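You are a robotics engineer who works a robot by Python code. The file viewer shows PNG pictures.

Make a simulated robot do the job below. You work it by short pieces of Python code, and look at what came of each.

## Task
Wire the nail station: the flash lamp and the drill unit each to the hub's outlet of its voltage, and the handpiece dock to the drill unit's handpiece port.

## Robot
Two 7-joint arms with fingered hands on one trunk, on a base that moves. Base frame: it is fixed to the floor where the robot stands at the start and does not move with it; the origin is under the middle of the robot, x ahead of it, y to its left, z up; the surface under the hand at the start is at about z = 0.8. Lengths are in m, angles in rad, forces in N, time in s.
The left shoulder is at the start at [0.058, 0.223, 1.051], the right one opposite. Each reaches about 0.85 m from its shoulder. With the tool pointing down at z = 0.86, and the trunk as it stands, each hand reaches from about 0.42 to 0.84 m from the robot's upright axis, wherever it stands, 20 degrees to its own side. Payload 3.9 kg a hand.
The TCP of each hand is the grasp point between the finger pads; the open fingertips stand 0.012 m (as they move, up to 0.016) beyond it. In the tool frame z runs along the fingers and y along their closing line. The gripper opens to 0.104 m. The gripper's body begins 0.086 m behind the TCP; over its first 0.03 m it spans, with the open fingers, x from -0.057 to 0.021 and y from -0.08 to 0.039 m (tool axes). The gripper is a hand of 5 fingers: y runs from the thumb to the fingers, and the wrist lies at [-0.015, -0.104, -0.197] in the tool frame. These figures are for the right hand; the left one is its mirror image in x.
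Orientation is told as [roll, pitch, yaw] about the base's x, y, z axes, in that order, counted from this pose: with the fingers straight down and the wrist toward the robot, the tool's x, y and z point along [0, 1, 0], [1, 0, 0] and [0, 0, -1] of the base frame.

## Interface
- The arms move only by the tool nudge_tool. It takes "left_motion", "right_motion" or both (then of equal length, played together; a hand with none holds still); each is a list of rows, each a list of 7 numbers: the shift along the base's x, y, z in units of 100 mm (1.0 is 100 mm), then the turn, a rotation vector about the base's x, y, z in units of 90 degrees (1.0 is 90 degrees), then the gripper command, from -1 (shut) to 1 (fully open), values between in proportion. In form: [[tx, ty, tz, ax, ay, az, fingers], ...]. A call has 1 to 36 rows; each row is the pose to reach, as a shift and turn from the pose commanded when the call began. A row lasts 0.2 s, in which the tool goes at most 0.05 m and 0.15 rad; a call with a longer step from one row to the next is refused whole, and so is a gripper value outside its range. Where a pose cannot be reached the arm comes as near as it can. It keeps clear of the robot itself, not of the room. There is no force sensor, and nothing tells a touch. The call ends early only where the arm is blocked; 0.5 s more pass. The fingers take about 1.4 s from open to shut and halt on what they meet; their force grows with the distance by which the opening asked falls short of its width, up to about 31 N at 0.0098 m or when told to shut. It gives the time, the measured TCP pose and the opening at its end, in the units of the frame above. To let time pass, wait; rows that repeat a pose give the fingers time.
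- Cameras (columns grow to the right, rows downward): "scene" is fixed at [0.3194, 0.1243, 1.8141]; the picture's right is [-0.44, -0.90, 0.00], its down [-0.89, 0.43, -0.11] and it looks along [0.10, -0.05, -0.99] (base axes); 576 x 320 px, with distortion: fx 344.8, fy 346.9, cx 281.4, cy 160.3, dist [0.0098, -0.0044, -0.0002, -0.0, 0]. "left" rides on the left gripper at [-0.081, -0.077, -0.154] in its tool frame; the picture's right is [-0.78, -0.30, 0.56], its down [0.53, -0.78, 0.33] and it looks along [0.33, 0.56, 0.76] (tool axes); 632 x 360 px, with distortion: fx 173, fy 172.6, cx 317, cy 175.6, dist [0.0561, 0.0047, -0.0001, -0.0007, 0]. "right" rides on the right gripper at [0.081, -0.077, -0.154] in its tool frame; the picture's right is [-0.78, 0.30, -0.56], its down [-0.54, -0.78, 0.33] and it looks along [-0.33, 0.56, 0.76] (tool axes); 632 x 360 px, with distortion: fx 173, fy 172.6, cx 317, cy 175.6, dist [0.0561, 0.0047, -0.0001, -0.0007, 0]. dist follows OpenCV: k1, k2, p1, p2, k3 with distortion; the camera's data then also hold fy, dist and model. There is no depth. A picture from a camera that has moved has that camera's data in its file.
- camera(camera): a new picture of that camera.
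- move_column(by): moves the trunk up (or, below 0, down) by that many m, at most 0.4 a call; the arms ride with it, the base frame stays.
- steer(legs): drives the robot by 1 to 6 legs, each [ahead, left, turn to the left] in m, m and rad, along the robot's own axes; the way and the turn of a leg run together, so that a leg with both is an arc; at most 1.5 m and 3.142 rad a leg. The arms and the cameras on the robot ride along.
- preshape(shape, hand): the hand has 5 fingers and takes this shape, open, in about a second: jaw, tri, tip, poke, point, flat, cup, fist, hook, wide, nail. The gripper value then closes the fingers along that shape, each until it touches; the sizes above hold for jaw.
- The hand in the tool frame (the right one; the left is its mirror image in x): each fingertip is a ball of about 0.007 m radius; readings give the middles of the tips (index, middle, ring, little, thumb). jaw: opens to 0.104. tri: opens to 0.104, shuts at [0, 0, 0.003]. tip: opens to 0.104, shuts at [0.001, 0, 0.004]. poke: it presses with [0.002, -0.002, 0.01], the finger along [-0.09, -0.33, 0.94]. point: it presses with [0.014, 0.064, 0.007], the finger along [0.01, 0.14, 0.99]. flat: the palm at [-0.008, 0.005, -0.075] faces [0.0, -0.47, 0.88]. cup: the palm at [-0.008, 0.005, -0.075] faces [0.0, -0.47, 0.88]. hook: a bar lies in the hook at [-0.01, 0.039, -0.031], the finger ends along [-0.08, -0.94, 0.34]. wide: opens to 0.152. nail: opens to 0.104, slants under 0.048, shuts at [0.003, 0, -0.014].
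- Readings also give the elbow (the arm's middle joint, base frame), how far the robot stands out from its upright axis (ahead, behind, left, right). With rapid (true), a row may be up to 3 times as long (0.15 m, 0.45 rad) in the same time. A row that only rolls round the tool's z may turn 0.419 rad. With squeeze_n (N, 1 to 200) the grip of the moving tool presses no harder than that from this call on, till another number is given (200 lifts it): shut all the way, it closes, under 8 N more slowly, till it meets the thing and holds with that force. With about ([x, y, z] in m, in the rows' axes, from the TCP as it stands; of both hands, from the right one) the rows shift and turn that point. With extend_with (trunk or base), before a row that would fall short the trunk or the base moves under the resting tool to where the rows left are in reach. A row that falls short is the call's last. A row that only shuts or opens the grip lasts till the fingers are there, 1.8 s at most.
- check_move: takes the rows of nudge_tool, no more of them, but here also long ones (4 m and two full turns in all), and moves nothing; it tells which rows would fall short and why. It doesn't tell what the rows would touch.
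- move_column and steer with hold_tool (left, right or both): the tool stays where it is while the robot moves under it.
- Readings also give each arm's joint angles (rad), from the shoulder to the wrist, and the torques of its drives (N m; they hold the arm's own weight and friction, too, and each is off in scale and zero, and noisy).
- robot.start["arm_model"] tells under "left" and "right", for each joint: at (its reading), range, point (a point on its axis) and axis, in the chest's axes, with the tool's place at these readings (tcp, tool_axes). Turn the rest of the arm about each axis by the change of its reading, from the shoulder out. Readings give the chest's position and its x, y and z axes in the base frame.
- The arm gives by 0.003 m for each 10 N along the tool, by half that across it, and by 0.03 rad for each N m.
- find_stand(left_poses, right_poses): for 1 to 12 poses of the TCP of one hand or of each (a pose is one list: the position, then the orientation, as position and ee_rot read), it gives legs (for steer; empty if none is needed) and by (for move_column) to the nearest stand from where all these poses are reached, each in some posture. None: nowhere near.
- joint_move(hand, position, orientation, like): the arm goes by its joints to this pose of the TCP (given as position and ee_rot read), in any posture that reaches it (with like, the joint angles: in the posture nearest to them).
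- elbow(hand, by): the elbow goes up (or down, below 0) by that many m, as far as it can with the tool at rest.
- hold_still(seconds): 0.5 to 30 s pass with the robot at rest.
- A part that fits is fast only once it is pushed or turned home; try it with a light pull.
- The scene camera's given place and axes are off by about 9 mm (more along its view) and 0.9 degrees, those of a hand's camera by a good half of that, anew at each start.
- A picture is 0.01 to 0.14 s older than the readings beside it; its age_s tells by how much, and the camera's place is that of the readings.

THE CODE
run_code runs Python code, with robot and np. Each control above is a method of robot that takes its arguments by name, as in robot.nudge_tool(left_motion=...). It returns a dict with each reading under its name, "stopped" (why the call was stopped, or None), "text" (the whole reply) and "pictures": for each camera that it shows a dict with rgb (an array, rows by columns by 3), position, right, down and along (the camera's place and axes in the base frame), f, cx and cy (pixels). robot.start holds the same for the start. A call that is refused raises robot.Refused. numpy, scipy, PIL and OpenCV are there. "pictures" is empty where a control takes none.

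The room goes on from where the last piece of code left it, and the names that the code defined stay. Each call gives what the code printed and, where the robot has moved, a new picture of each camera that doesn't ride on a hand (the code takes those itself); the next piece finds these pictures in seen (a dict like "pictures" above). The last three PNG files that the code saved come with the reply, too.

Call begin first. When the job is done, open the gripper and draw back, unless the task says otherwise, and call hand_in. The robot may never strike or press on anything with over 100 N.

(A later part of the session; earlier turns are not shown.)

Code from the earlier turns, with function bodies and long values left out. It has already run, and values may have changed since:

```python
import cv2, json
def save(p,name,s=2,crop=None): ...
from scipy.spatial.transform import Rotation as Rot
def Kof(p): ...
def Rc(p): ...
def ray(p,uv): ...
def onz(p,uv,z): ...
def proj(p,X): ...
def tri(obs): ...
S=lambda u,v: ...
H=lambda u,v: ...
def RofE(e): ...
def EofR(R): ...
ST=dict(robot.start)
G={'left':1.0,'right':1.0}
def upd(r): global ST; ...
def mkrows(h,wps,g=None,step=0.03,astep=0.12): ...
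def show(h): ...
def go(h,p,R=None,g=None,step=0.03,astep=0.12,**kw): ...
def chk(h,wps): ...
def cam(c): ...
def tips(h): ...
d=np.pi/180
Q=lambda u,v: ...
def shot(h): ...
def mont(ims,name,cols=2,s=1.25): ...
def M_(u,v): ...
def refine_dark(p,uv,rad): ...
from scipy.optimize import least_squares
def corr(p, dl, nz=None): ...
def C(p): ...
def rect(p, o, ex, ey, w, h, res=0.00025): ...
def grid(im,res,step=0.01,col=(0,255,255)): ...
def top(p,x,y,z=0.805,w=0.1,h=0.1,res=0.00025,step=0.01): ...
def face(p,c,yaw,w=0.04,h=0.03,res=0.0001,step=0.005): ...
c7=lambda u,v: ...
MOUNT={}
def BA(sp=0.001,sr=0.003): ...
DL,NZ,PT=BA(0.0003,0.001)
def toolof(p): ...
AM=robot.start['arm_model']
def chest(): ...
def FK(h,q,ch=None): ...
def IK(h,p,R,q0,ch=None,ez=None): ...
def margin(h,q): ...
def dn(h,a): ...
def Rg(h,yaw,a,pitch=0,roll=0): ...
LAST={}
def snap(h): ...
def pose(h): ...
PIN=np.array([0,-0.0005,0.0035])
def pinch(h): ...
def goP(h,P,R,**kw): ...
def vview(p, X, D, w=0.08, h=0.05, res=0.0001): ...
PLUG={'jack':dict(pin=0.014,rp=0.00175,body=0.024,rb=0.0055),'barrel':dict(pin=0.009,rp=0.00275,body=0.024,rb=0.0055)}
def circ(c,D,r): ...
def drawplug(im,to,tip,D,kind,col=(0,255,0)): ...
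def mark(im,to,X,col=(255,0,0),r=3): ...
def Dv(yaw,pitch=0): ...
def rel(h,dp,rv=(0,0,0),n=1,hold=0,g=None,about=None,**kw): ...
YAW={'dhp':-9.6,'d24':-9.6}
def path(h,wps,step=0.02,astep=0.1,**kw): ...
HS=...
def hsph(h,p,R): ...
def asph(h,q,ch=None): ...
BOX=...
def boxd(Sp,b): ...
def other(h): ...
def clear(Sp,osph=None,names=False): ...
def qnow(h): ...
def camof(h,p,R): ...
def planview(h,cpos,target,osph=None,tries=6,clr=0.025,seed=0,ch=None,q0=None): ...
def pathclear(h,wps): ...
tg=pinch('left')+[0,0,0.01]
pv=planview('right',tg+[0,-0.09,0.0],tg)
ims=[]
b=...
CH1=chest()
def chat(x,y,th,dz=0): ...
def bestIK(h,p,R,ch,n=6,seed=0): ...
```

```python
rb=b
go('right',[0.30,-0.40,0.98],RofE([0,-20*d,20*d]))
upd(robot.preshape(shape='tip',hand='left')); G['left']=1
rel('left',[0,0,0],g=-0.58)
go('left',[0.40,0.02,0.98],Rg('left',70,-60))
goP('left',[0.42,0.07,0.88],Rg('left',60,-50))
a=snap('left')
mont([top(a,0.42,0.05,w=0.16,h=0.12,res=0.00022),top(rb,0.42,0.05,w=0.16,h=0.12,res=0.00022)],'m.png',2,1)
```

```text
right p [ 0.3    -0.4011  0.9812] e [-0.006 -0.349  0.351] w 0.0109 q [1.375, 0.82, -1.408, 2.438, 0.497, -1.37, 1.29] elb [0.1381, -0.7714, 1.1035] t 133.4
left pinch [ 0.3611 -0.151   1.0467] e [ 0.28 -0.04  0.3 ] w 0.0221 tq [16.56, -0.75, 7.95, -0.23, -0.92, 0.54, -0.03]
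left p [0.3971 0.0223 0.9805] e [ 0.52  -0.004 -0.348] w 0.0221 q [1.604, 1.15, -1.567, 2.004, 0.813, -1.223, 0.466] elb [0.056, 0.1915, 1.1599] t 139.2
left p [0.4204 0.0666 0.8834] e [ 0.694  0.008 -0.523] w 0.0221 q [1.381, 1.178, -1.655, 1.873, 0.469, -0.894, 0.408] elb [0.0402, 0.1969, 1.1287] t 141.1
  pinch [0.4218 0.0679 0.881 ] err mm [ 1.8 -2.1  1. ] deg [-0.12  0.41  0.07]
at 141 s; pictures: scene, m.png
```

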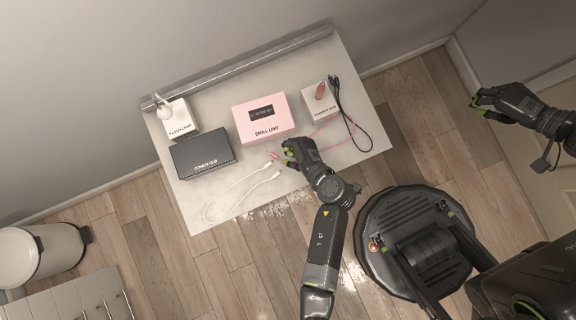

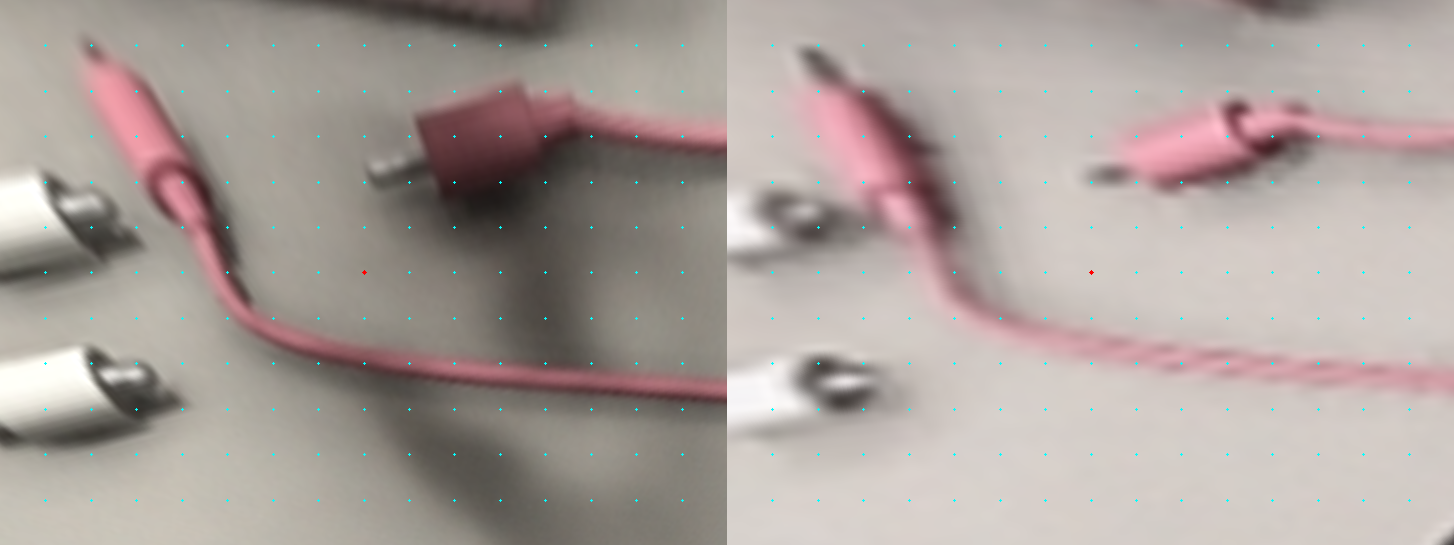

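```python
rel('left',[0,0,0],g=-0.87); tips('left')
Pp=np.array([0.4479,0.0979,0.83])+Dv(32)*0.002
goP('left',Pp,Rg('left',32,-45),step=0.015)
goP('left',Pp-[0,0,0.011],Rg('left',32,-45),step=0.005)
ims=[snap('left')['rgb'][150:270,255:385]]
for i in range(3):
    rel('left',[0,0,-0.002],hold=1)
tips('left')
ims.append(snap('left')['rgb'][150:270,255:385])
mont(ims,'a.png',2,4)
```

```text
left pinch [0.4217 0.0678 0.881 ] e [ 39.67   0.29 -29.92] w 0.0068 tq [15.09, 0.91, 8.55, 1.67, -0.85, 0.38, 0.06]
left tip 0.0068 [[-0.0011, 0.0102, 0.0041], [0.0093, -0.0028, -0.0468], [0.0251, -0.007, -0.0553], [0.0368, -0.0087, -0.0607], [0.0, -0.0109, 0.0032]]
left p [0.4457 0.0989 0.831 ] e [ 0.791 -0.005 -1.014] w 0.0068 q [1.424, 1.213, -1.908, 1.58, 0.532, -0.143, -0.002] elb [0.029, 0.202, 1.1325] t 144.4
  pinch [0.4484 0.0991 0.8279] err mm [-1.2  0.1 -2.1] deg [ 0.02 -0.36 -0.05]
left p [0.4463 0.0981 0.8222] e [ 0.783  0.004 -1.012] w 0.0068 q [1.395, 1.201, -1.89, 1.562, 0.52, -0.141, 0.009] elb [0.0347, 0.2022, 1.1271] t 145.1
  pinch [0.4485 0.1    0.819 ] err mm [-1.1  1.   0. ] deg [0.08 0.1  0.13]
left pinch [0.4489 0.1004 0.8174] e [ 44.94   0.21 -57.84] w 0.0068 tq [14.42, 1.16, 8.52, 0.99, -0.13, 0.71, 0.07]
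left pinch [0.4496 0.1006 0.8139] e [ 44.98   0.29 -57.98] w 0.0068 tq [14.04, 1.22, 7.99, 1.1, -0.07, 0.64, 0.12]
left pinch [0.4497 0.1004 0.8138] e [ 44.96   0.25 -57.87] w 0.0068 tq [13.69, 1.37, 7.72, 0.99, -0.04, 0.59, 0.11]
left tip 0.0068 [[-0.0011, 0.0102, 0.0041], [0.0093, -0.0028, -0.0468], [0.0251, -0.007, -0.0553], [0.0368, -0.0087, -0.0607], [0.0, -0.0109, 0.0032]]
at 147 s; pictures: scene, a.png
```

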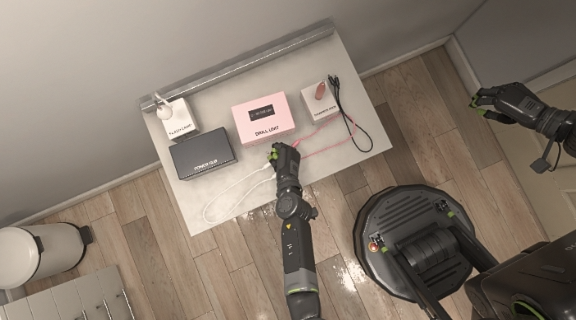

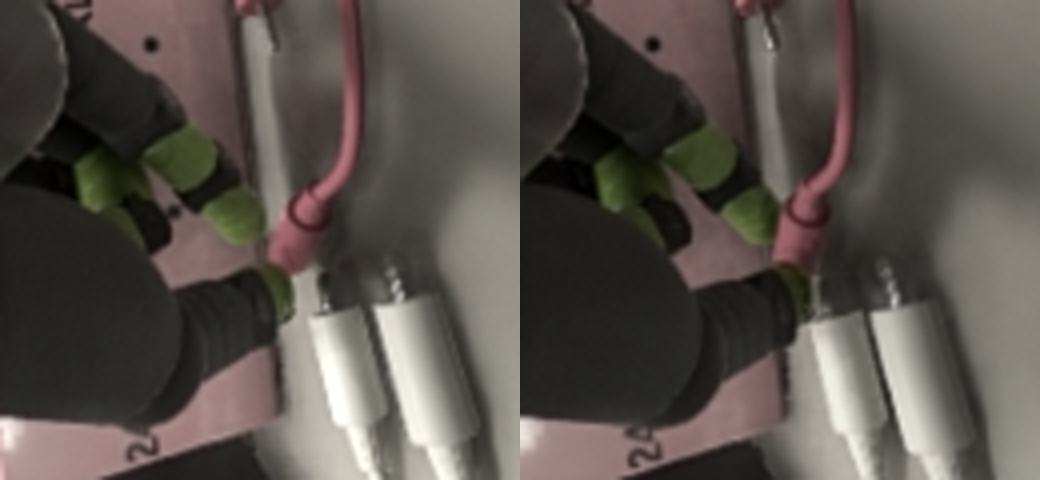

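```python
rel('left',[0,0,-0.0015],hold=1)
rel('left',[-0.029,-0.028,0],rv=(0,0,-17),n=8)
ims=[snap('left')['rgb'][150:270,255:385]]
rel('left',[0,0,0.035],n=3)
rel('left',[0,0,0],g=-0.6)
a=snap('left'); ims.append(a['rgb'][150:270,255:385])
ims=[cv2.resize(i,None,fx=4,fy=4,interpolation=cv2.INTER_CUBIC) for i in ims]+[top(a,0.42,0.07,w=0.1,h=0.1,res=0.0002)]
mont(ims,'a.png',3,1)
```

```text
left pinch [0.4495 0.1003 0.8109] e [ 44.97   0.15 -57.98] w 0.0039 tq [13.08, 0.82, 6.84, 1.28, 0.08, 0.6, 0.07]
left pinch [0.4202 0.0713 0.8105] e [ 45.07   0.06 -75.21] w 0.0086 tq [14.49, -1.3, 5.88, 0.49, 0.33, 0.72, 0.12]
left pinch [0.4194 0.0716 0.8456] e [ 44.95  -0.02 -75.18] w 0.0091 tq [13.52, -2.87, 7.32, -0.05, 0.4, 0.63, 0.06]
left pinch [0.4197 0.0715 0.8453] e [ 44.95  -0.02 -75.16] w 0.0219 tq [14.02, -3.32, 7.33, 0.33, 0.42, 0.6, 0.02]
at 152 s; pictures: scene, a.png
```

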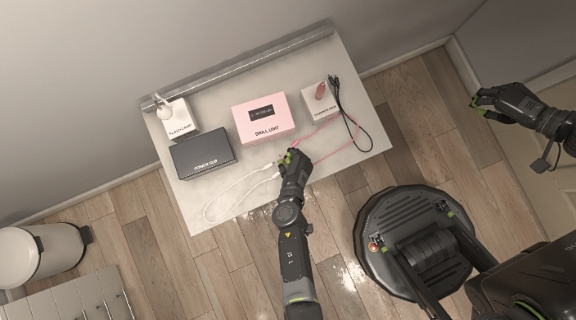

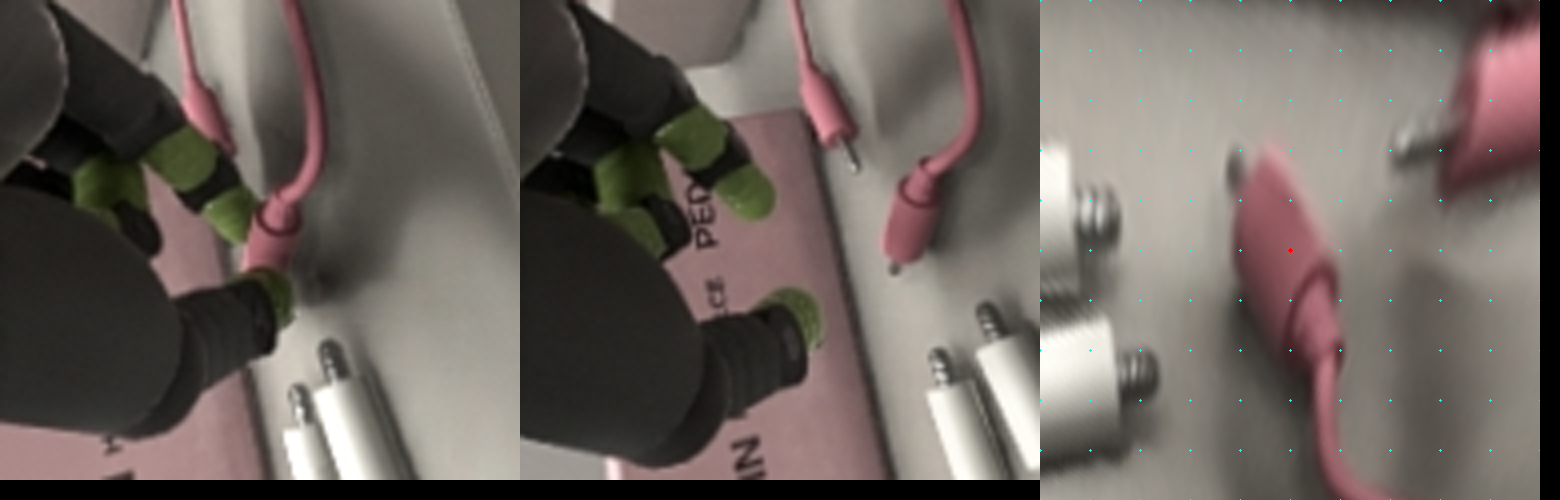

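```python
def ringview(h,a=-45):
    p=snap(h); tp,R=p['T']; dt,nt=dn(h,a); P0=tp+R@PIN; D=R@dt; N=R@nt
    im=rect(p,P0-D*0.0115,np.cross(D,N),-N,0.04,0.04,0.000125)
    im=np.clip((im/255.)**0.7*255,0,255).astype(np.uint8); im=grid(im,0.000125,0.005); cv2.circle(im,(160,160),48,(0,255,0),1)
    cv2.putText(im,f"t{ST['t']:.0f} w{ST[h+'_grip_width']*1000:.1f}",(2,14),0,0.5,(255,255,0),1); return im
Rk=Rg('left',24,-45,roll=3)
goP('left',[0.4185,0.0713,0.82],Rk,step=0.015)
goP('left',[0.4185,0.0713,0.8075],Rk,step=0.005); tips('left')
ims=[ringview('left')]
rel('left',[0,0,0],g=-1,squeeze_n=5); tips('left'); ims.append(ringview('left'))
rel('left',[0,0,0.007],n=2); tips('left'); ims.append(ringview('left'))
for i in range(3):
    upd(robot.hold_still(seconds=4)); tips('left'); ims.append(ringview('left'))
mont(ims,'a.png',3,1)
```

```text
left p [0.4168 0.0698 0.8235] e [ 0.78   0.054 -1.146] w 0.0224 q [1.607, 1.222, -2.159, 1.686, 0.414, -0.11, 0.073] elb [0.0299, 0.2022, 1.1526] t 152.5
  pinch [0.4185 0.0707 0.821 ] err mm [-0.  -0.6  1. ] deg [-0.04  0.31  0.26]
left p [0.4172 0.0699 0.8109] e [ 0.795  0.052 -1.155] w 0.0227 q [1.475, 1.223, -2.033, 1.658, 0.347, -0.098, 0.089] elb [0.0288, 0.2027, 1.1362] t 153.5
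  pinch [0.4194 0.0714 0.8082] err mm [0.9 0.1 0.7] deg [ 0.15 -0.52 -0.16]
left tip 0.0227 [[0.0004, 0.0165, 0.0039], [0.0082, -0.004, -0.0472], [0.0249, -0.007, -0.0561], [0.036, -0.0086, -0.0625], [-0.0012, -0.0185, 0.0017]]
left pinch [0.4192 0.0707 0.8087] e [ 45.58   2.83 -66.18] w 0.0079 tq [11.26, 0.62, 4.7, 0.69, 0.25, 0.1, 0.09]
left tip 0.0079 [[-0.0007, 0.0109, 0.0035], [0.0086, -0.0028, -0.0503], [0.0254, -0.0066, -0.0574], [0.0363, -0.0081, -0.0637], [-0.0002, -0.0115, 0.0026]]
left pinch [0.42   0.0717 0.8148] e [ 45.44   2.96 -66.09] w 0.0009 tq [14.52, -0.15, 7.5, 0.95, 0.05, 0.54, 0.05]
left tip 0.0009 [[-0.0009, 0.0101, 0.0045], [0.0077, -0.0031, -0.0548], [0.0254, -0.0056, -0.062], [0.0375, -0.0072, -0.0671], [0.0, -0.0113, 0.004]]
left tip 0.0006 [[-0.0009, 0.0101, 0.0045], [0.0088, -0.0028, -0.0541], [0.0247, -0.0061, -0.0612], [0.0375, -0.0072, -0.0671], [0.0, -0.0113, 0.004]]
left tip 0.0006 [[-0.0009, 0.0101, 0.0045], [0.0088, -0.0028, -0.0541], [0.0247, -0.0061, -0.0612], [0.0375, -0.0072, -0.0671], [0.0, -0.0113, 0.004]]
left tip 0.0006 [[-0.0009, 0.0101, 0.0045], [0.0088, -0.0028, -0.0541], [0.0247, -0.0061, -0.0612], [0.0375, -0.0072, -0.0671], [0.0, -0.0113, 0.004]]
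at 168 s; pictures: scene, a.png
```

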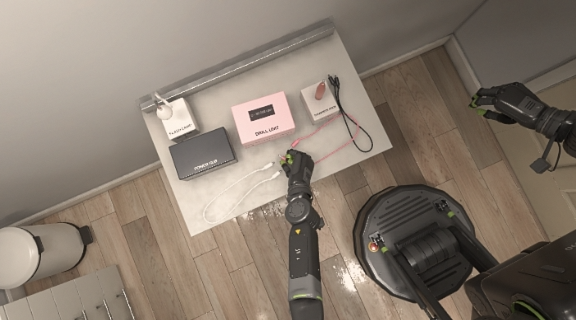

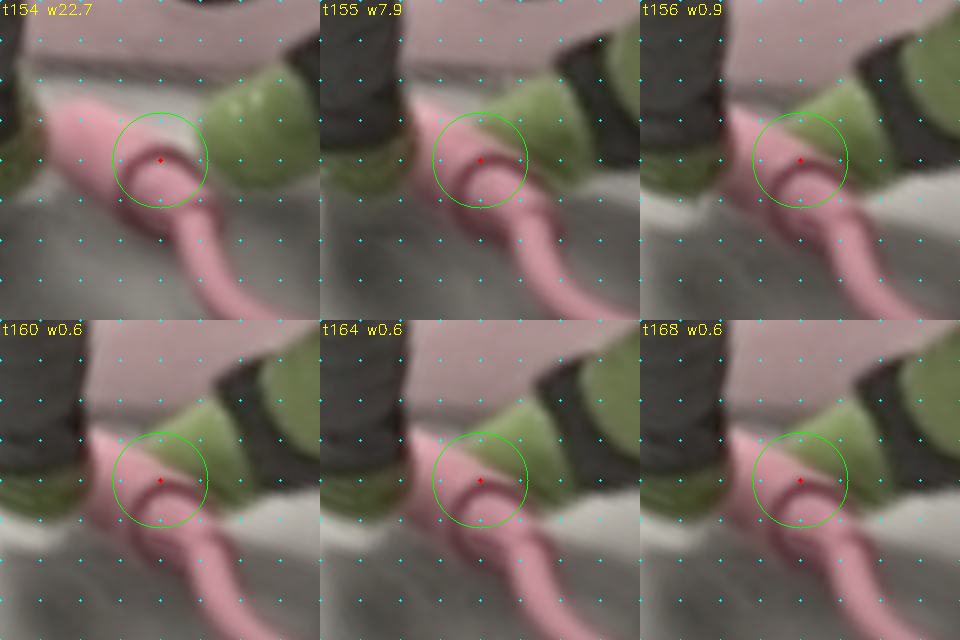

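```python
rel('left',[0,0,-0.004],n=2)
rel('left',[0,0,0],g=-0.65)
rel('left',[-0.02,0,0.07],n=4)
upd(robot.preshape(shape='nail',hand='left')); G['left']=1
rel('left',[0,0,0],g=-0.58); tips('left')
PIN=np.array([-0.003,-0.0005,-0.0147])
goP('left',[0.4185,0.0713,0.85],Rg('left',24,-45),step=0.015)
a=snap('left')
def plugview(p,Pc,yaw,kind='jack',back=0.0115):
    # rectified on the plug's axis height, plug heading up
    D=Dv(yaw); im=rect(p,Pc,np.cross(D,[0,0,1]),-D,0.06,0.08,0.0002); im=grid(im,0.0002,0.005)
    def to(X):
        X=np.atleast_2d(X); r=X-p['position']; Y=p['position']+r*((Pc[2]-p['position'][2])/r[:,2])[:,None]-Pc
        return np.c_[Y@np.cross(D,[0,0,1])/0.0002+150,-Y@D/0.0002+200]
    g=PLUG[kind]; return drawplug(im,to,np.array(Pc)+D*(g['pin']+g['body']-back),D,kind)
mont([plugview(a,np.array([0.4185,0.0713,0.805]),24),cv2.resize(a['rgb'][140:270,245:385],None,fx=3,fy=3,interpolation=cv2.INTER_CUBIC)],'a.png',2,1)
```

```text
left pinch [0.4193 0.0717 0.8104] e [ 45.39   2.97 -66.15] w 0.0006 tq [13.44, 0.6, 7.85, 0.86, -0.05, 0.52, 0.09]
left pinch [0.4193 0.0719 0.8102] e [ 45.38   2.96 -66.13] w 0.0179 tq [14.32, 0.25, 7.7, 1.3, 0.06, 0.53, 0.06]
left pinch [0.3989 0.0702 0.8795] e [ 45.44   3.01 -66.18] w 0.0173 tq [12.28, -4.63, 8.09, 0.41, 0.08, 0.63, 0.11]
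left pinch [0.3991 0.0703 0.8795] e [ 45.42   3.02 -66.14] w 0.0216 tq [12.82, -4.43, 7.77, 0.47, 0.03, 0.67, 0.05]
left nail 0.0216 [[-0.0039, 0.0168, -0.0151], [0.0081, -0.0046, -0.0469], [0.0253, -0.0068, -0.0553], [0.0358, -0.0077, -0.0626], [-0.0027, -0.0188, -0.0149]]
left p [0.4309 0.0784 0.8423] e [ 0.783  0.002 -1.153] w 0.022 q [1.766, 1.21, -2.302, 1.644, 0.621, -0.01, -0.061] elb [0.0321, 0.2029, 1.1647] t 176.5
  pinch [0.4185 0.0744 0.8514] err mm [-0.   3.1  1.4] deg [-0.01  0.16 -0.08]
at 176 s; pictures: scene, a.png
```

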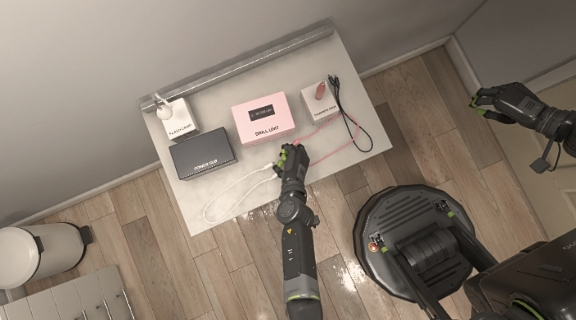

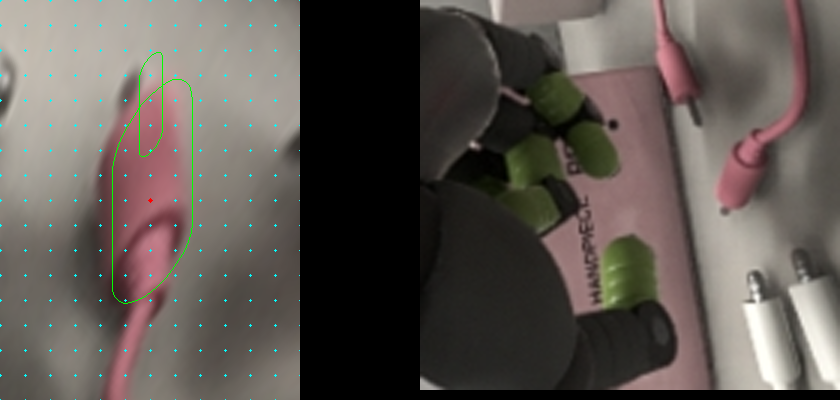

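```python
def goP2(h,P,R,tol=0.0007,n=3,**kw):
    for i in range(n):
        rows=mkrows(h,[(np.array(P)-R@PIN,R)],None,kw.get('step',0.01),0.1)
        upd(robot.nudge_tool(**{h+'_motion':rows}))
        p,Ra=pose(h); e=p+Ra@PIN-np.array(P)
        if np.linalg.norm(e)<tol: break
    print(h,'pinch',p+Ra@PIN,'err mm',(e*1000).round(1),'deg',(Rot.from_matrix(Ra@R.T).as_rotvec()/d).round(2),'n',i+1,'w',ST[h+'_grip_width'],'q',ST[h+'_joint angles'],'tq',ST[h+'_joint torques'][:4])
rel('left',[0,0,0],g=-0.87)
goP2('left',[0.4178,0.0728,0.819],Rg('left',29,-45,roll=4))
rel('left',[0,0,-0.005],n=2,hold=1)
rel('left',[0,0,-0.003],n=2,hold=1); ims=[ringview('left')]
rel('left',[-0.018,-0.036,0],rv=(0,0,-25),n=8); ims.append(ringview('left'))
rel('left',[0,0,0.035],n=3)
rel('left',[0,0,0],g=-0.58)
a=snap('left')
mont(ims+[plugview(a,np.array([0.40,0.037,0.805]),10),cv2.resize(a['rgb'][120:290,245:415],None,fx=2.3,fy=2.3,interpolation=cv2.INTER_CUBIC)],'a.png',4,1)
```

```text
left pinch [0.4192 0.0734 0.8514] e [ 44.85   0.08 -66.08] w 0.007 tq [14.55, -1.83, 7.8, 0.46, 0.2, 0.75, 0.04]
left pinch [0.4178 0.0703 0.8197] err mm [ 0.  -2.5  0.7] deg [-0.07 -0.16 -0.32] n 3 w 0.0068 q [1.44, 1.21, -1.953, 1.655, 0.471, -0.204, 0.003] tq [13.9, 1.09, 8.14, 1.64]
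left pinch [0.4167 0.0716 0.8148] e [ 45.02   3.91 -61.26] w 0.0068 tq [13.74, 0.72, 8.25, 0.95, -0.2, 0.68, 0.08]
left pinch [0.4171 0.0715 0.8127] e [ 45.1    3.97 -61.21] w 0.0079 tq [13.07, 0.67, 7.26, 1.18, -0.02, 0.7, 0.08]
left pinch [0.396  0.0408 0.8123] e [ 44.71   3.57 -86.09] w 0.0082 tq [14.55, -2.42, 5.29, 0.49, 0.35, 0.73, 0.1]
left pinch [0.3946 0.0413 0.8479] e [ 44.88   3.57 -86.16] w 0.0062 tq [15.02, -2.91, 6.88, 0.27, 0.46, 0.42, 0.06]
left pinch [0.3951 0.0413 0.8474] e [ 44.85   3.55 -86.14] w 0.0225 tq [14.23, -3.49, 6.72, 0.11, 0.54, 0.49, 0.06]
at 187 s; pictures: scene, a.png
```

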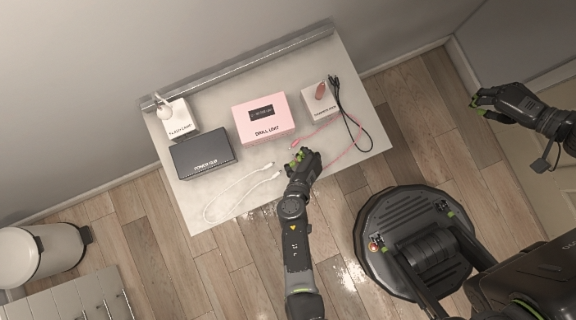

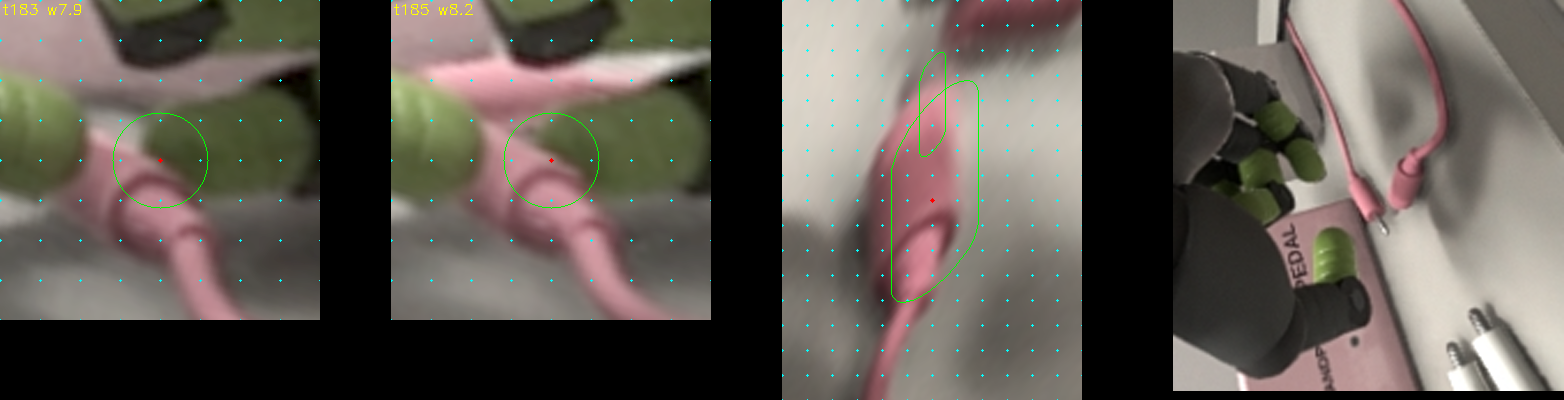

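```python
def step(h,dp,rv=(0,0,0),n=1,hold=0,**kw):
    rows=[[float(x) for x in np.r_[np.array(dp)*10*(i/n),np.array(rv)*d/(np.pi/2)*(i/n),G[h]]] for i in range(1,n+1)]
    rows+=[rows[-1]]*hold
    upd(robot.nudge_tool(**{h+'_motion':rows},**kw)); return pinch(h)
p0=pinch('left'); cmd=np.zeros(3)
for dp in [[0,0,0]]*2+[[0,1,0]]*4+[[0,-1,0]]*4+[[0,0,-1]]*3+[[0,0,1]]*3+[[2,0,0]]*3+[[-2,0,0]]*3:
    t0=ST['t']; p=step('left',np.array(dp)/1000); cmd+=dp
    print(cmd,((p-p0)*1000).round(1),(EofR(LAST['left']['T'][1])/d).round(2),np.array(ST['left_joint angles']),round(ST['t']-t0,1))
```

```text
[0. 0. 0.] [-0. -0. -0.] [ 44.84   3.56 -86.14] [ 1.958  1.133 -2.58   1.628  0.229  0.274  0.178] 0.3
[0. 0. 0.] [-0. -0. -0.] [ 44.84   3.56 -86.15] [ 1.958  1.133 -2.58   1.628  0.229  0.274  0.178] 0.3
[0. 1. 0.] [-0. -0. -0.] [ 44.84   3.56 -86.15] [ 1.958  1.133 -2.58   1.628  0.229  0.274  0.178] 0.3
[0. 2. 0.] [ 1.5  1.9 -0.6] [ 44.87   3.62 -86.09] [ 1.969  1.141 -2.573  1.63   0.171  0.278  0.232] 0.7
[0. 3. 0.] [0.7 1.9 0.1] [ 44.89   3.67 -86.13] [ 1.977  1.154 -2.567  1.639  0.122  0.276  0.274] 0.7
[0. 4. 0.] [ 1.1  3.  -1.8] [ 44.87   3.64 -86.07] [ 1.972  1.152 -2.564  1.634  0.124  0.279  0.272] 0.5
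[0. 3. 0.] [-0.1  2.5  0.4] [ 44.92   3.62 -86.04] [ 1.977  1.164 -2.553  1.642  0.066  0.278  0.325] 0.9
[0. 2. 0.] [1.4 1.6 0.1] [ 44.79   3.6  -86.01] [ 1.983  1.164 -2.555  1.646  0.066  0.274  0.326] 0.4
[0. 1. 0.] [ 2.3  0.6 -0.5] [ 44.8    3.63 -86.06] [ 1.986  1.171 -2.543  1.655  0.01   0.269  0.379] 0.6
[0. 0. 0.] [ 2.2  0.7 -0.7] [ 44.8    3.63 -86.04] [ 1.984  1.171 -2.543  1.653  0.012  0.269  0.377] 0.3
[ 0.  0. -1.] [ 1.7 -1.2 -1. ] [ 44.85   3.61 -86.07] [ 1.986  1.182 -2.527  1.662 -0.052  0.267  0.435] 0.7
[ 0.  0. -2.] [ 0.9  1.2 -2.4] [ 44.94   3.63 -85.99] [ 1.972  1.18  -2.517  1.656 -0.049  0.269  0.429] 0.6
[ 0.  0. -3.] [ 1.2  1.3 -2.7] [ 44.95   3.64 -85.99] [ 1.972  1.189 -2.503  1.66  -0.098  0.269  0.475] 0.6
[ 0.  0. -2.] [ 1.3  1.3 -2.6] [ 44.95   3.64 -85.98] [ 1.972  1.189 -2.503  1.66  -0.098  0.269  0.475] 0.4
[ 0.  0. -1.] [ 1.9  1.2 -2.4] [ 44.9    3.74 -86.07] [ 1.983  1.197 -2.499  1.669 -0.147  0.271  0.52 ] 0.7
[0. 0. 0.] [ 2.4 -0.8  0.7] [ 44.93   3.61 -86.1 ] [ 1.96   1.204 -2.471  1.667 -0.182  0.272  0.548] 0.7
[2. 0. 0.] [ 3.2  1.  -1. ] [ 44.86   3.6  -86.03] [ 1.929  1.21  -2.431  1.66  -0.239  0.276  0.597] 0.7
[4. 0. 0.] [ 6.2 -0.2 -1.2] [ 44.73   3.65 -86.05] [ 1.92   1.203 -2.423  1.649 -0.232  0.279  0.593] 0.6
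[6. 0. 0.] [7.8 0.9 0.7] [ 44.89   3.68 -86.02] [ 1.897  1.206 -2.389  1.642 -0.284  0.286  0.639] 0.5
[4. 0. 0.] [ 5.4  0.9 -2. ] [ 44.79   3.73 -86.08] [ 1.899  1.211 -2.391  1.649 -0.286  0.284  0.639] 0.5
[2. 0. 0.] [ 3.8 -0.   0.7] [ 44.91   3.67 -86.04] [ 1.906  1.227 -2.382  1.663 -0.344  0.284  0.689] 0.5
[0. 0. 0.] [ 1.2  0.  -1.2] [ 44.9    3.63 -86.04] [ 1.911  1.239 -2.374  1.677 -0.394  0.284  0.733] 0.7
at 199 s; pictures: scene
```

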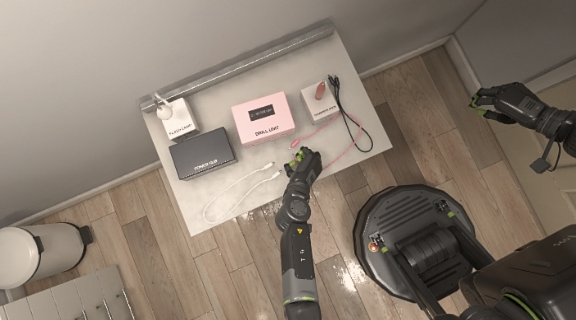

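```python
def portres(p,k,rad=None):
    X=PT[k]; uv=proj(p,X)[0]
    if not(8<uv[0]<624 and 8<uv[1]<352): return None
    yw=YAW.get(k,-9.6)*d
    im=rect(p,X,[np.sin(yw),-np.cos(yw),0],[0,0,-1],0.016,0.016,0.0002).astype(float).mean(2)
    yy,xx=np.mgrid[:im.shape[0],:im.shape[1]]; n=im.shape[0]/2; u=v=n
    for it in range(5):
        rr=np.hypot(xx-u,yy-v); bg=np.median(im[(rr>26)&(rr<32)]); mn=im[rr<26].min()
        w=np.clip(bg-0.25*(bg-mn)-im,0,None)*(rr<26); u,v=(w*xx).sum()/w.sum(),(w*yy).sum()/w.sum()
    return np.array([-(u-n)*0.2,-(v-n)*0.2]) # mm: left, up
p0=pinch('left'); cmd=np.zeros(3)
for dp in [[0,0,0]]+[[0,1,0]]*4+[[0,-1,0]]*4+[[0,0,-1]]*3+[[0,0,1]]*3:
    p=step('left',np.array(dp)/1000); cmd+=dp
    print(cmd,((p-p0)*1000).round(1),portres(LAST['left'],'d24').round(2),ST['left_joint angles'][4])
```

```text
[0. 0. 0.] [ 0.   0.1 -0.1] [ 1.65 -0.98] -0.393
[0. 1. 0.] [ 1.4  0.6 -0.2] [ 1.01 -1.03] -0.389
[0. 2. 0.] [0.8 1.4 0.6] [ 1.03 -0.52] -0.391
[0. 3. 0.] [1.  1.6 0.5] [ 0.96 -0.48] -0.391
[0. 4. 0.] [0.8 2.8 0.1] [ 0.69 -0.77] -0.391
[0. 3. 0.] [ 0.8  2.8 -0. ] [ 0.59 -0.86] -0.389
[0. 2. 0.] [-0.7  2.6  0.3] [ 1.19 -1.02] -0.393
[0. 1. 0.] [1.  0.7 0.2] [ 0.59 -1.4 ] -0.394
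[0. 0. 0.] [2.1 0.3 1.4] [1.   0.39] -0.394
[ 0.  0. -1.] [2.2 0.1 1. ] [0.99 0.32] -0.393
[ 0.  0. -2.] [ 0.9  0.8 -1.3] [ 1.59 -0.9 ] -0.389
[ 0.  0. -3.] [ 1.2 -0.6 -2.1] [ 0.02 -0.5 ] -0.386
[ 0.  0. -2.] [ 1.8  1.2 -1.5] [ 2.09 -0.39] -0.387
[ 0.  0. -1.] [ 1.3 -1.3 -0.8] [ 0.56 -0.86] -0.391
[0. 0. 0.] [0.4 0.7 0.1] [ 2.12 -0.46] -0.393
at 206 s; pictures: scene
```

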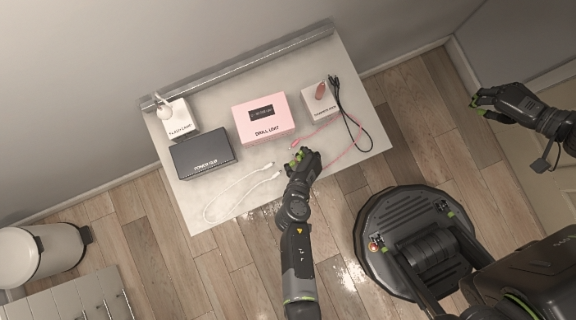

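```python
CMD={}; PINS={'left':np.array([-0.003,-0.0005,-0.0147]),'right':np.array([0.003,-0.0005,-0.0147])}
def sync(h): CMD[h]=pose(h)
def pinch(h):
    p,R=pose(h); return p+R@PINS[h]
def cpinch(h): return CMD[h][0]+CMD[h][1]@PINS[h]
def rows_to(h,wps,step,astep,g):
    p0,Ra=CMD[h]; Pp=p0+Ra@PINS[h]; Rp=Ra; rows=[]
    for P,R in wps:
        P=Pp if P is None else np.array(P,float); R=Rp if R is None else R
        rv=Rot.from_matrix(R@Rp.T).as_rotvec()
        n=int(max(1,np.ceil(np.linalg.norm(P-Pp)/step-1e-6),np.ceil(np.linalg.norm(rv)/astep)))
        for i in range(1,n+1):
            Ri=Rot.from_rotvec(rv*i/n).as_matrix()@Rp; rows.append((Pp+(P-Pp)*i/n-Ri@PINS[h],Ri))
        Pp,Rp=P,R
    return rows
def enc(h,poses,g):
    p0,Ra=CMD[h]
    return [[float(x) for x in np.r_[(p-p0)*10,Rot.from_matrix(R@Ra.T).as_rotvec()/(np.pi/2),g]] for p,R in poses]
def mv(h,P=None,R=None,via=(),g=None,step=0.025,astep=0.11,hold=0,gain=0.3,quiet=False,**kw):
    g=G[h] if g is None else g
    poses=rows_to(h,list(via)+[(P,R)],step,astep,g); poses+=[poses[-1]]*hold
    for i in range(0,len(poses),36):
        ch=poses[i:i+36]
        r=upd(robot.nudge_tool(**{h+'_motion':enc(h,ch,g)},**kw)); G[h]=g
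        if r.get('stopped'): sync(h); show(h); return r
        CMD[h]=ch[-1]
    p,Rm_=pose(h); e=p+Rm_@PINS[h]-cpinch(h); er=Rot.from_matrix(Rm_@CMD[h][1].T).as_rotvec()
    if not quiet: print(h,'cmd',cpinch(h),'err',(e*1000).round(1),(er/d).round(1),'w',ST[h+'_grip_width'],'q',np.round(ST[h+'_joint angles'],2),'tq',np.round(ST[h+'_joint torques'][:4],1),'t',ST['t'])
    if np.linalg.norm(e)>0.006 and gain>0: print('  large error, resync'); sync(h)
    elif gain>0:
        Pn=cpinch(h)+gain*e; Rn=Rot.from_rotvec(gain*er).as_matrix()@CMD[h][1]; CMD[h]=(Pn-Rn@PINS[h],Rn)
    return r
def dv(h,dp,**kw): return mv(h,cpinch(h)+np.array(dp,float),None,**kw)
def ringview(h,a=-45):
    p=snap(h); tp,R=p['T']; dt,nt=dn(h,a); P0=tp+R@PINS[h]; D=R@dt; N=R@nt
    im=rect(p,P0-D*0.0115,np.cross(D,N),-N,0.04,0.04,0.000125)
    im=np.clip((im/255.)**0.7*255,0,255).astype(np.uint8); im=grid(im,0.000125,0.005); cv2.circle(im,(160,160),48,(0,255,0),1)
    cv2.putText(im,f"t{ST['t']:.0f} w{ST[h+'_grip_width']*1000:.1f}",(2,14),0,0.5,(255,255,0),1); return im
sync('left');sync('right')
Rk=Rg('left',10,-45)
Pk=np.array([0.3993,0.0409,0])
mv('left',Pk+[0,0,0.83],Rk); mv('left',Pk+[0,0,0.82],Rk); mv('left',Pk+[0,0,0.813],Rk); ims=[ringview('left')]
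for z in (0.8095,0.808,0.8068):
    mv('left',Pk+[0,0,z],Rk,gain=0,hold=1); tips('left'); ims.append(ringview('left'))
mont(ims,'a.png',4,1)
```

```text
left cmd [0.3993 0.0409 0.83  ] err [ 1.1 -2.1  0.3] [ 0.  -0.1  0.1] w 0.0225 q [ 1.74  1.26 -2.23  1.68 -0.29  0.18  0.68] tq [13.2 -1.1  8.2  1. ] t 206.4
left cmd [0.3993 0.0409 0.82  ] err [-0.6  0.6 -0.6] [ 0.  0. -0.] w 0.0225 q [ 1.66  1.26 -2.16  1.66 -0.26  0.19  0.63] tq [13.3 -0.8  8.2  1.2] t 207.1
left cmd [0.3993 0.0409 0.813 ] err [-0.5 -0.1 -0.3] [ 0.  -0.1  0. ] w 0.0225 q [ 1.61  1.25 -2.12  1.65 -0.25  0.19  0.6 ] tq [14.  -0.6  8.1  0.9] t 207.6
left cmd [0.3993 0.0409 0.8095] err [-0.4 -0.8  1. ] [-0.  -0.1  0. ] w 0.0225 q [ 1.58  1.25 -2.1   1.65 -0.24  0.18  0.59] tq [13.2 -0.2  7.7  1.2] t 208.2
left nail 0.0225 [[-0.0018, 0.0193, -0.0146], [0.0088, -0.0034, -0.0469], [0.0254, -0.0074, -0.0553], [0.0373, -0.0078, -0.062], [-0.0028, -0.019, -0.0149]]
left cmd [0.3993 0.0409 0.808 ] err [ 0.2 -2.  -0.2] [-0.1 -0.1 -0.1] w 0.0225 q [ 1.57  1.25 -2.09  1.64 -0.24  0.18  0.58] tq [13.1 -0.2  7.7  1. ] t 208.6
left nail 0.0225 [[-0.0018, 0.0193, -0.0146], [0.0088, -0.0034, -0.0469], [0.0254, -0.0074, -0.0553], [0.0373, -0.0078, -0.062], [-0.0028, -0.019, -0.0149]]
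left cmd [0.3993 0.0409 0.8068] err [ 0.7 -1.1  1.4] [-0.  -0.1 -0. ] w 0.0226 q [ 1.57  1.25 -2.09  1.64 -0.24  0.18  0.58] tq [12.1 -0.3  6.9  1.1] t 209.1
left nail 0.0226 [[-0.0018, 0.0193, -0.0146], [0.0088, -0.0034, -0.0469], [0.0254, -0.0074, -0.0553], [0.0373, -0.0078, -0.062], [-0.0014, -0.0191, -0.0155]]
at 209 s; pictures: scene, a.png
```

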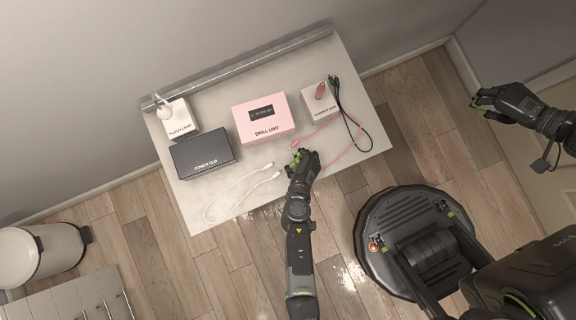

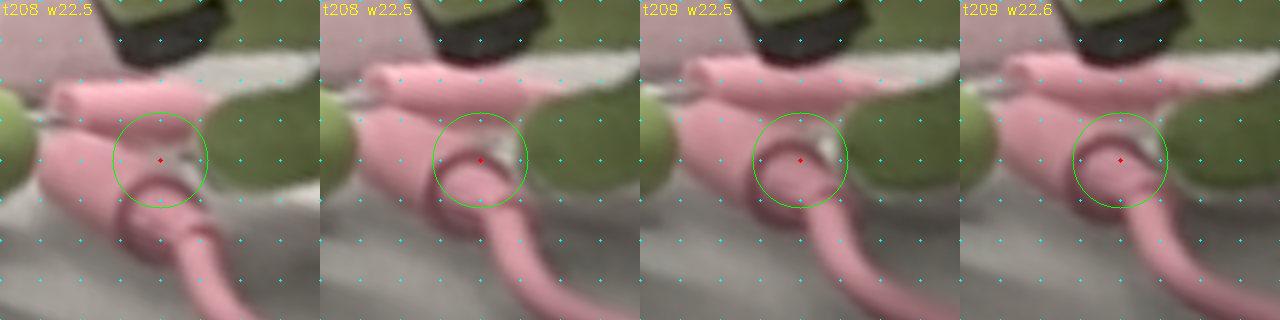

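```python
mv('left',g=-1,squeeze_n=5,gain=0); tips('left'); ims=[ringview('left')]
dv('left',[0,0,0.009],step=0.005,gain=0); tips('left'); ims.append(ringview('left'))
for sq in (10,16):
    mv('left',hold=5,squeeze_n=sq,gain=0); tips('left'); ims.append(ringview('left'))
    upd(robot.hold_still(seconds=5)); tips('left'); ims.append(ringview('left'))
mont(ims,'a.png',3,1)
```

```text
left cmd [0.3993 0.0409 0.8068] err [ 0.  -2.8  0.7] [-0.  -0.1 -0.2] w 0.0095 q [ 1.57  1.25 -2.09  1.64 -0.23  0.18  0.58] tq [12.4  0.6  5.2  0.6] t 210.1
left nail 0.0095 [[-0.0031, 0.0105, -0.0124], [0.0088, -0.0034, -0.0469], [0.0254, -0.0074, -0.0553], [0.0373, -0.0078, -0.062], [-0.0017, -0.0139, -0.0147]]
left cmd [0.3993 0.0409 0.8158] err [-1.1 -1.3 -0.1] [-0.1 -0.1 -0.1] w 0.0079 q [ 1.63  1.25 -2.13  1.66 -0.26  0.18  0.61] tq [13.6 -1.   8.   0.9] t 211.0
left nail 0.0079 [[-0.0043, 0.0098, -0.0135], [0.0082, -0.0038, -0.0534], [0.0257, -0.0072, -0.0619], [0.0362, -0.0061, -0.0677], [-0.0038, -0.0126, -0.015]]
left cmd [0.3993 0.0409 0.8158] err [-0.8 -1.4 -0. ] [-0.  -0.1 -0.1] w 0.0075 q [ 1.63  1.25 -2.13  1.66 -0.26  0.18  0.61] tq [13.8 -0.6  7.8  1.2] t 212.3
left nail 0.0075 [[-0.0047, 0.0099, -0.0136], [0.0078, -0.0032, -0.0562], [0.0252, -0.0049, -0.0617], [0.0366, -0.006, -0.0681], [-0.0022, -0.0131, -0.0152]]
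left nail 0.0075 [[-0.0047, 0.0099, -0.0136], [0.0078, -0.0032, -0.0562], [0.0252, -0.0049, -0.0617], [0.0366, -0.006, -0.0681], [-0.0022, -0.0131, -0.0152]]
left cmd [0.3993 0.0409 0.8158] err [-0.8 -1.3 -0. ] [-0.  -0.1 -0.1] w 0.0071 q [ 1.63  1.25 -2.13  1.66 -0.26  0.18  0.61] tq [13.8 -0.5  7.8  1. ] t 218.7
left nail 0.0071 [[-0.0047, 0.0099, -0.0136], [0.0084, -0.0028, -0.0576], [0.0246, -0.0042, -0.0651], [0.0371, -0.0047, -0.07], [-0.0022, -0.0131, -0.0152]]
left nail 0.0071 [[-0.0047, 0.0099, -0.0136], [0.0084, -0.0028, -0.0576], [0.0246, -0.0042, -0.0651], [0.0371, -0.0047, -0.07], [-0.0022, -0.0131, -0.0152]]
at 224 s; pictures: scene, a.png
```

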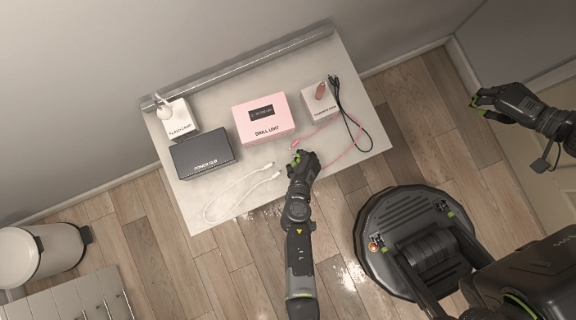

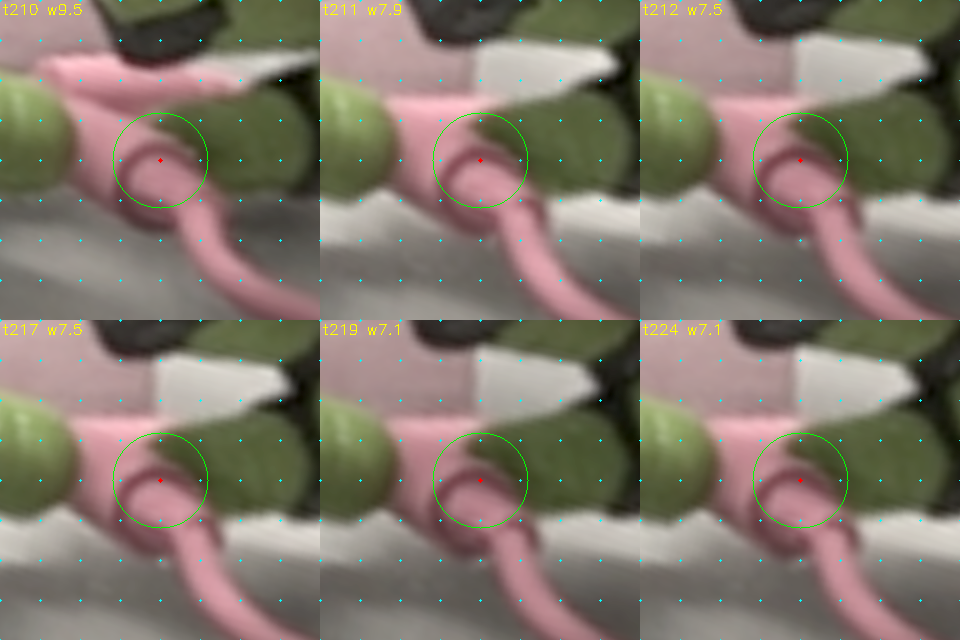

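```python
mv('left',[0.41,0.06,0.84],Rg('left',-9.6,-45),via=[([0.3993,0.0409,0.835],None)],step=0.01,squeeze_n=12)
mv('right',cpinch('right')+[-0.02,0,0.05])
r=upd(robot.move_column(by=-0.1,hold_tool='left'))
r=upd(robot.steer(legs=[[0,0.2,0]],hold_tool='left')); print(ST['robot x, y, heading'],ST['chest position'])
sync('left');sync('right'); print(cpinch('left'),cpinch('right'))
Dd=Dv(-9.6)
mv('left',PT['dhp']-Dd*0.040+[0,0,0.003],Rg('left',-9.6,-45),step=0.01); tips('left')
mont([ringview('left')],'a.png',1,1)
Rt=np.cross(Dd,[0,0,1])
tg=PT['dhp']-Dd*0.015
pv1=planview('right',PT['dhp']-Dd*0.05+Rt*0.11+[0,0,0.025],tg,clr=0.018)
pv2=planview('right',PT['dhp']-Dd*0.03+Rt*0.10+[0,0,0.11],tg,clr=0.018,q0=pv1[2])
```

```text
left cmd [0.41 0.06 0.84] err [ 0.6 -1.8  2.5] [ 0.3 -0.4 -0.2] w 0.0065 q [ 1.64  1.2  -2.08  1.37 -0.26  0.71  0.44] tq [14.6 -0.8  8.   0.1] t 225.3
right cmd [ 0.2747 -0.3999  1.0452] err [-2.9  2.6 -0.5] [-0.   0.   0.1] w 0.0109 q [ 1.54  0.79 -1.26  2.51  0.76 -1.52  1.3 ] tq [ 9.6  0.7  5.7 -0.3] t 226.8
[-0.117, -0.1235, -0.003] [-0.0923, -0.1209, 1.0377]
[0.412  0.0591 0.8425] [ 0.2944 -0.1991  0.8884]
left cmd [0.4493 0.0936 0.832 ] err [ 0.4  0.4 -1. ] [ 0.3 -0.1 -0.2] w 0.0065 q [ 2.    1.08 -2.05  1.8  -0.87  0.41  1.32] tq [15.5 -2.4  9.   0.4] t 235.4
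left nail 0.0065 [[-0.0037, 0.0098, -0.0117], [0.0084, -0.0028, -0.0576], [0.0246, -0.0058, -0.0645], [0.0371, -0.0047, -0.07], [-0.0022, -0.0131, -0.0152]]
view cost 0.178 q [ 0.91  0.   -0.92  1.51  1.63 -0.83  2.48] tcp [0.329  0.1314 0.8846] e [-149.   56.  122.] cam [ 0.4208 -0.0298  0.8551] clear {'table': (0.018, 4), 'dock': (0.019, 8), 'other': (0.017, 2)}
view cost 0.005 q [ 1.58  0.07 -1.42  1.39  1.89 -1.16  2.66] tcp [0.3138 0.0944 0.8503] e [ -46.   70. -123.] cam [ 0.4439 -0.0077  0.9394] clear {'table': (0.018, 1)}
at 236 s; pictures: scene, a.png
```

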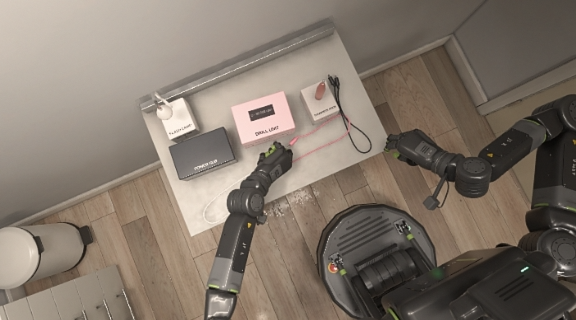

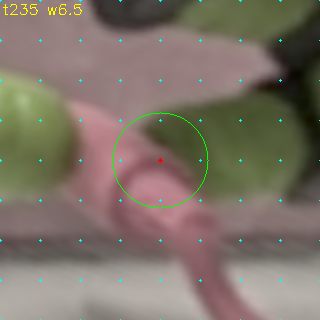

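```python
def osph_of(h,grow=0.015):
    o=asph(h,qnow(h)); o[:,3]+=grow; return o
os_=osph_of('left',0.02)
pv1=planview('right',PT['dhp']-Dd*0.07+Rt*0.15+[0,0,0.03],tg,osph=os_,clr=0.02,tries=10)
pv2=planview('right',PT['dhp']-Dd*0.03+Rt*0.10+[0,0,0.12],tg,osph=os_,clr=0.02,q0=pv1[2],tries=6)
pathclear('right',[pv1[:2]]);chk('right',[pv1[:2],pv2[:2]]);pathclear('right',[pv1[:2],pv2[:2]])
```

```text
view cost 0.016 q [ 1.49  0.25 -1.5   1.46 -0.79 -0.44  1.1 ] tcp [0.5505 0.0159 0.9409] e [-77. -34.  99.] cam [ 0.3945 -0.0492  0.8591] clear {'table': (0.029, 8), 'drill': (0.025, 2), 'handpiece': (0.02, 5)}
view cost 0.02 q [ 1.93  0.05 -1.86  1.4  -0.77  0.94 -0.71] tcp [0.311  0.0813 0.8506] e [ -36.   68. -110.] cam [ 0.4426 -0.008   0.9504] clear {'table': (0.02, 1), 'other': (0.02, 2)}
path clearance {'handpiece': (0.02, 5), 'drill': (0.025, 2), 'table': (0.029, 8)}
every row is in reach
right fingertips at the last pose, as now bent (base frame): [[0.315, 0.085, 0.836], [0.299, 0.081, 0.84], [0.304, 0.029, 0.879], [0.294, 0.022, 0.885], [0.311, 0.091, 0.862]]
path clearance {'handpiece': (-0.0, 8), 'drill': (0.005, 0), 'table': (-0.027, 8), 'dock': (-0.037, 8), 'other': (-0.01, 0)}
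at 239 s; pictures: scene
```

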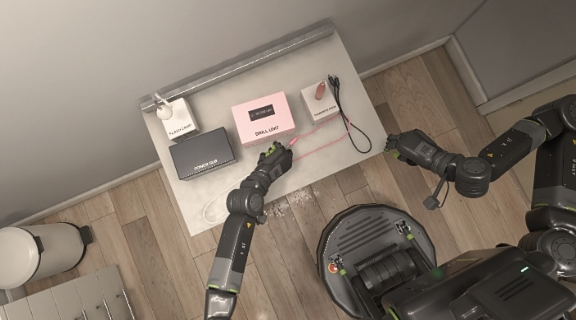

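```python
BOX['handpiece']=([0.529,-0.092,0.93],[0.022,0.022,0.08],0)
def planview(h,cpos,target,osph=None,tries=4,clr=0.022,seed=0,q0=None,Rp=None,wR=0.5,ch=None):
    lo,hi=np.array(AM[h]['range']).T; q0=qnow(h) if q0 is None else q0; sg=1 if h=='right' else -1
    if osph is None: osph=osph_of(other(h),0.015)
    m=corr(MOUNT[h],DL[h]); mo,mR=m['position'],Rc(m); cp,cR=ch or chest()
    def f(q):
        p,R,pts,_=FK(h,q,ch); o=p+R@mo; c=(np.array(target)-o)@(R@mR); c/=np.linalg.norm(c)
        ax=np.arctan2(sg*c[0],c[2]); ay=np.arctan2(c[1],np.hypot(c[0],c[2]))
        Sp=asph(h,q,ch); L=(Sp[:,:3]-cp)@cR
        body=np.maximum(np.abs(L[:,0])-0.13,np.abs(L[:,1])-0.17)-Sp[:,3]
        rr=Rot.from_matrix(R@Rp.T).as_rotvec()*wR if Rp is not None else np.zeros(3)
        return np.r_[(o-cpos)*30,rr,max(0,ax+12*d)*10,max(0,-48*d-ax)*10,max(0,abs(ay)-25*d)*10,np.maximum(0,clr-clear(Sp,osph))*150,np.maximum(0,0.02-body[:-1])*50,np.maximum(0,0.35-np.minimum(q-lo,hi-q))*4,(q-q0)*0.05]
    rs=np.random.RandomState(seed); best=None
    for t in range(tries):
        s=least_squares(f,np.clip(q0+(rs.randn(7)*0.5 if t else 0),lo+.01,hi-.01),bounds=(lo,hi),max_nfev=40)
        if best is None or s.cost<best.cost: best=s
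    q=best.x; p,R,pts,_=FK(h,q,ch)
    print('view cost',round(best.cost,3),'q',q.round(2),'tcp',p,'e',(EofR(R)/d).round(0),'cam',camof(h,p,R)[0],'clear',clear(asph(h,q,ch),osph,True))
    return p+R@PINS[h],R,q
def pathclear(h,wps,osph=None):
    osph=asph(other(h),qnow(other(h))) if osph is None else osph; worst={}
    for p,R in rows_to(h,wps,0.015,0.08,0):
        for k,v in clear(hsph(h,p,R),osph,True).items():
            if k not in worst or v[0]<worst[k][0]: worst[k]=v
    print('path clearance',worst); return min([v[0] for v in worst.values()]+[0.03])
def chk(h,wps):
    r=robot.check_move(**{h+'_motion':enc(h,rows_to(h,wps,0.08,0.3,0),G[h])}); t=r['text'].split('\n')[0]; print(t); return 'every row' in t
pv1=planview('right',PT['dhp']-Dd*0.08+Rt*0.14+[0,0,0.03],tg,q0=pv1[2],Rp=pv1[1],tries=2)
pv2=planview('right',PT['dhp']-Dd*0.04+Rt*0.08+[0,0,0.13],tg,q0=pv1[2],Rp=pv1[1],tries=3)
pathclear('right',[pv1[:2]]);chk('right',[pv1[:2],pv2[:2]]);pathclear('right',[pv1[:2],pv2[:2]])
```

```text
view cost 0.0 q [ 1.5   0.23 -1.51  1.47 -0.77 -0.47  1.07] tcp [0.5416 0.0283 0.9418] e [-77. -34. 100.] cam [ 0.3865 -0.0377  0.859 ] clear {'table': (0.028, 8), 'drill': (0.022, 2), 'handpiece': (0.022, 5)}
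view cost 0.173 q [ 1.76 -0.12 -1.46  0.89  0.89 -0.67 -0.21] tcp [0.6083 0.044  0.924 ] e [-45. -10.  74.] cam [0.427  0.0078 0.9572] clear {'drill': (0.023, 0), 'handpiece': (0.022, 6)}
path clearance {'handpiece': (0.022, 5), 'drill': (0.022, 2), 'table': (0.028, 8)}
every row is in reach
path clearance {'handpiece': (0.012, 6), 'drill': (0.022, 2), 'table': (0.028, 8)}
at 239 s; pictures: scene
```

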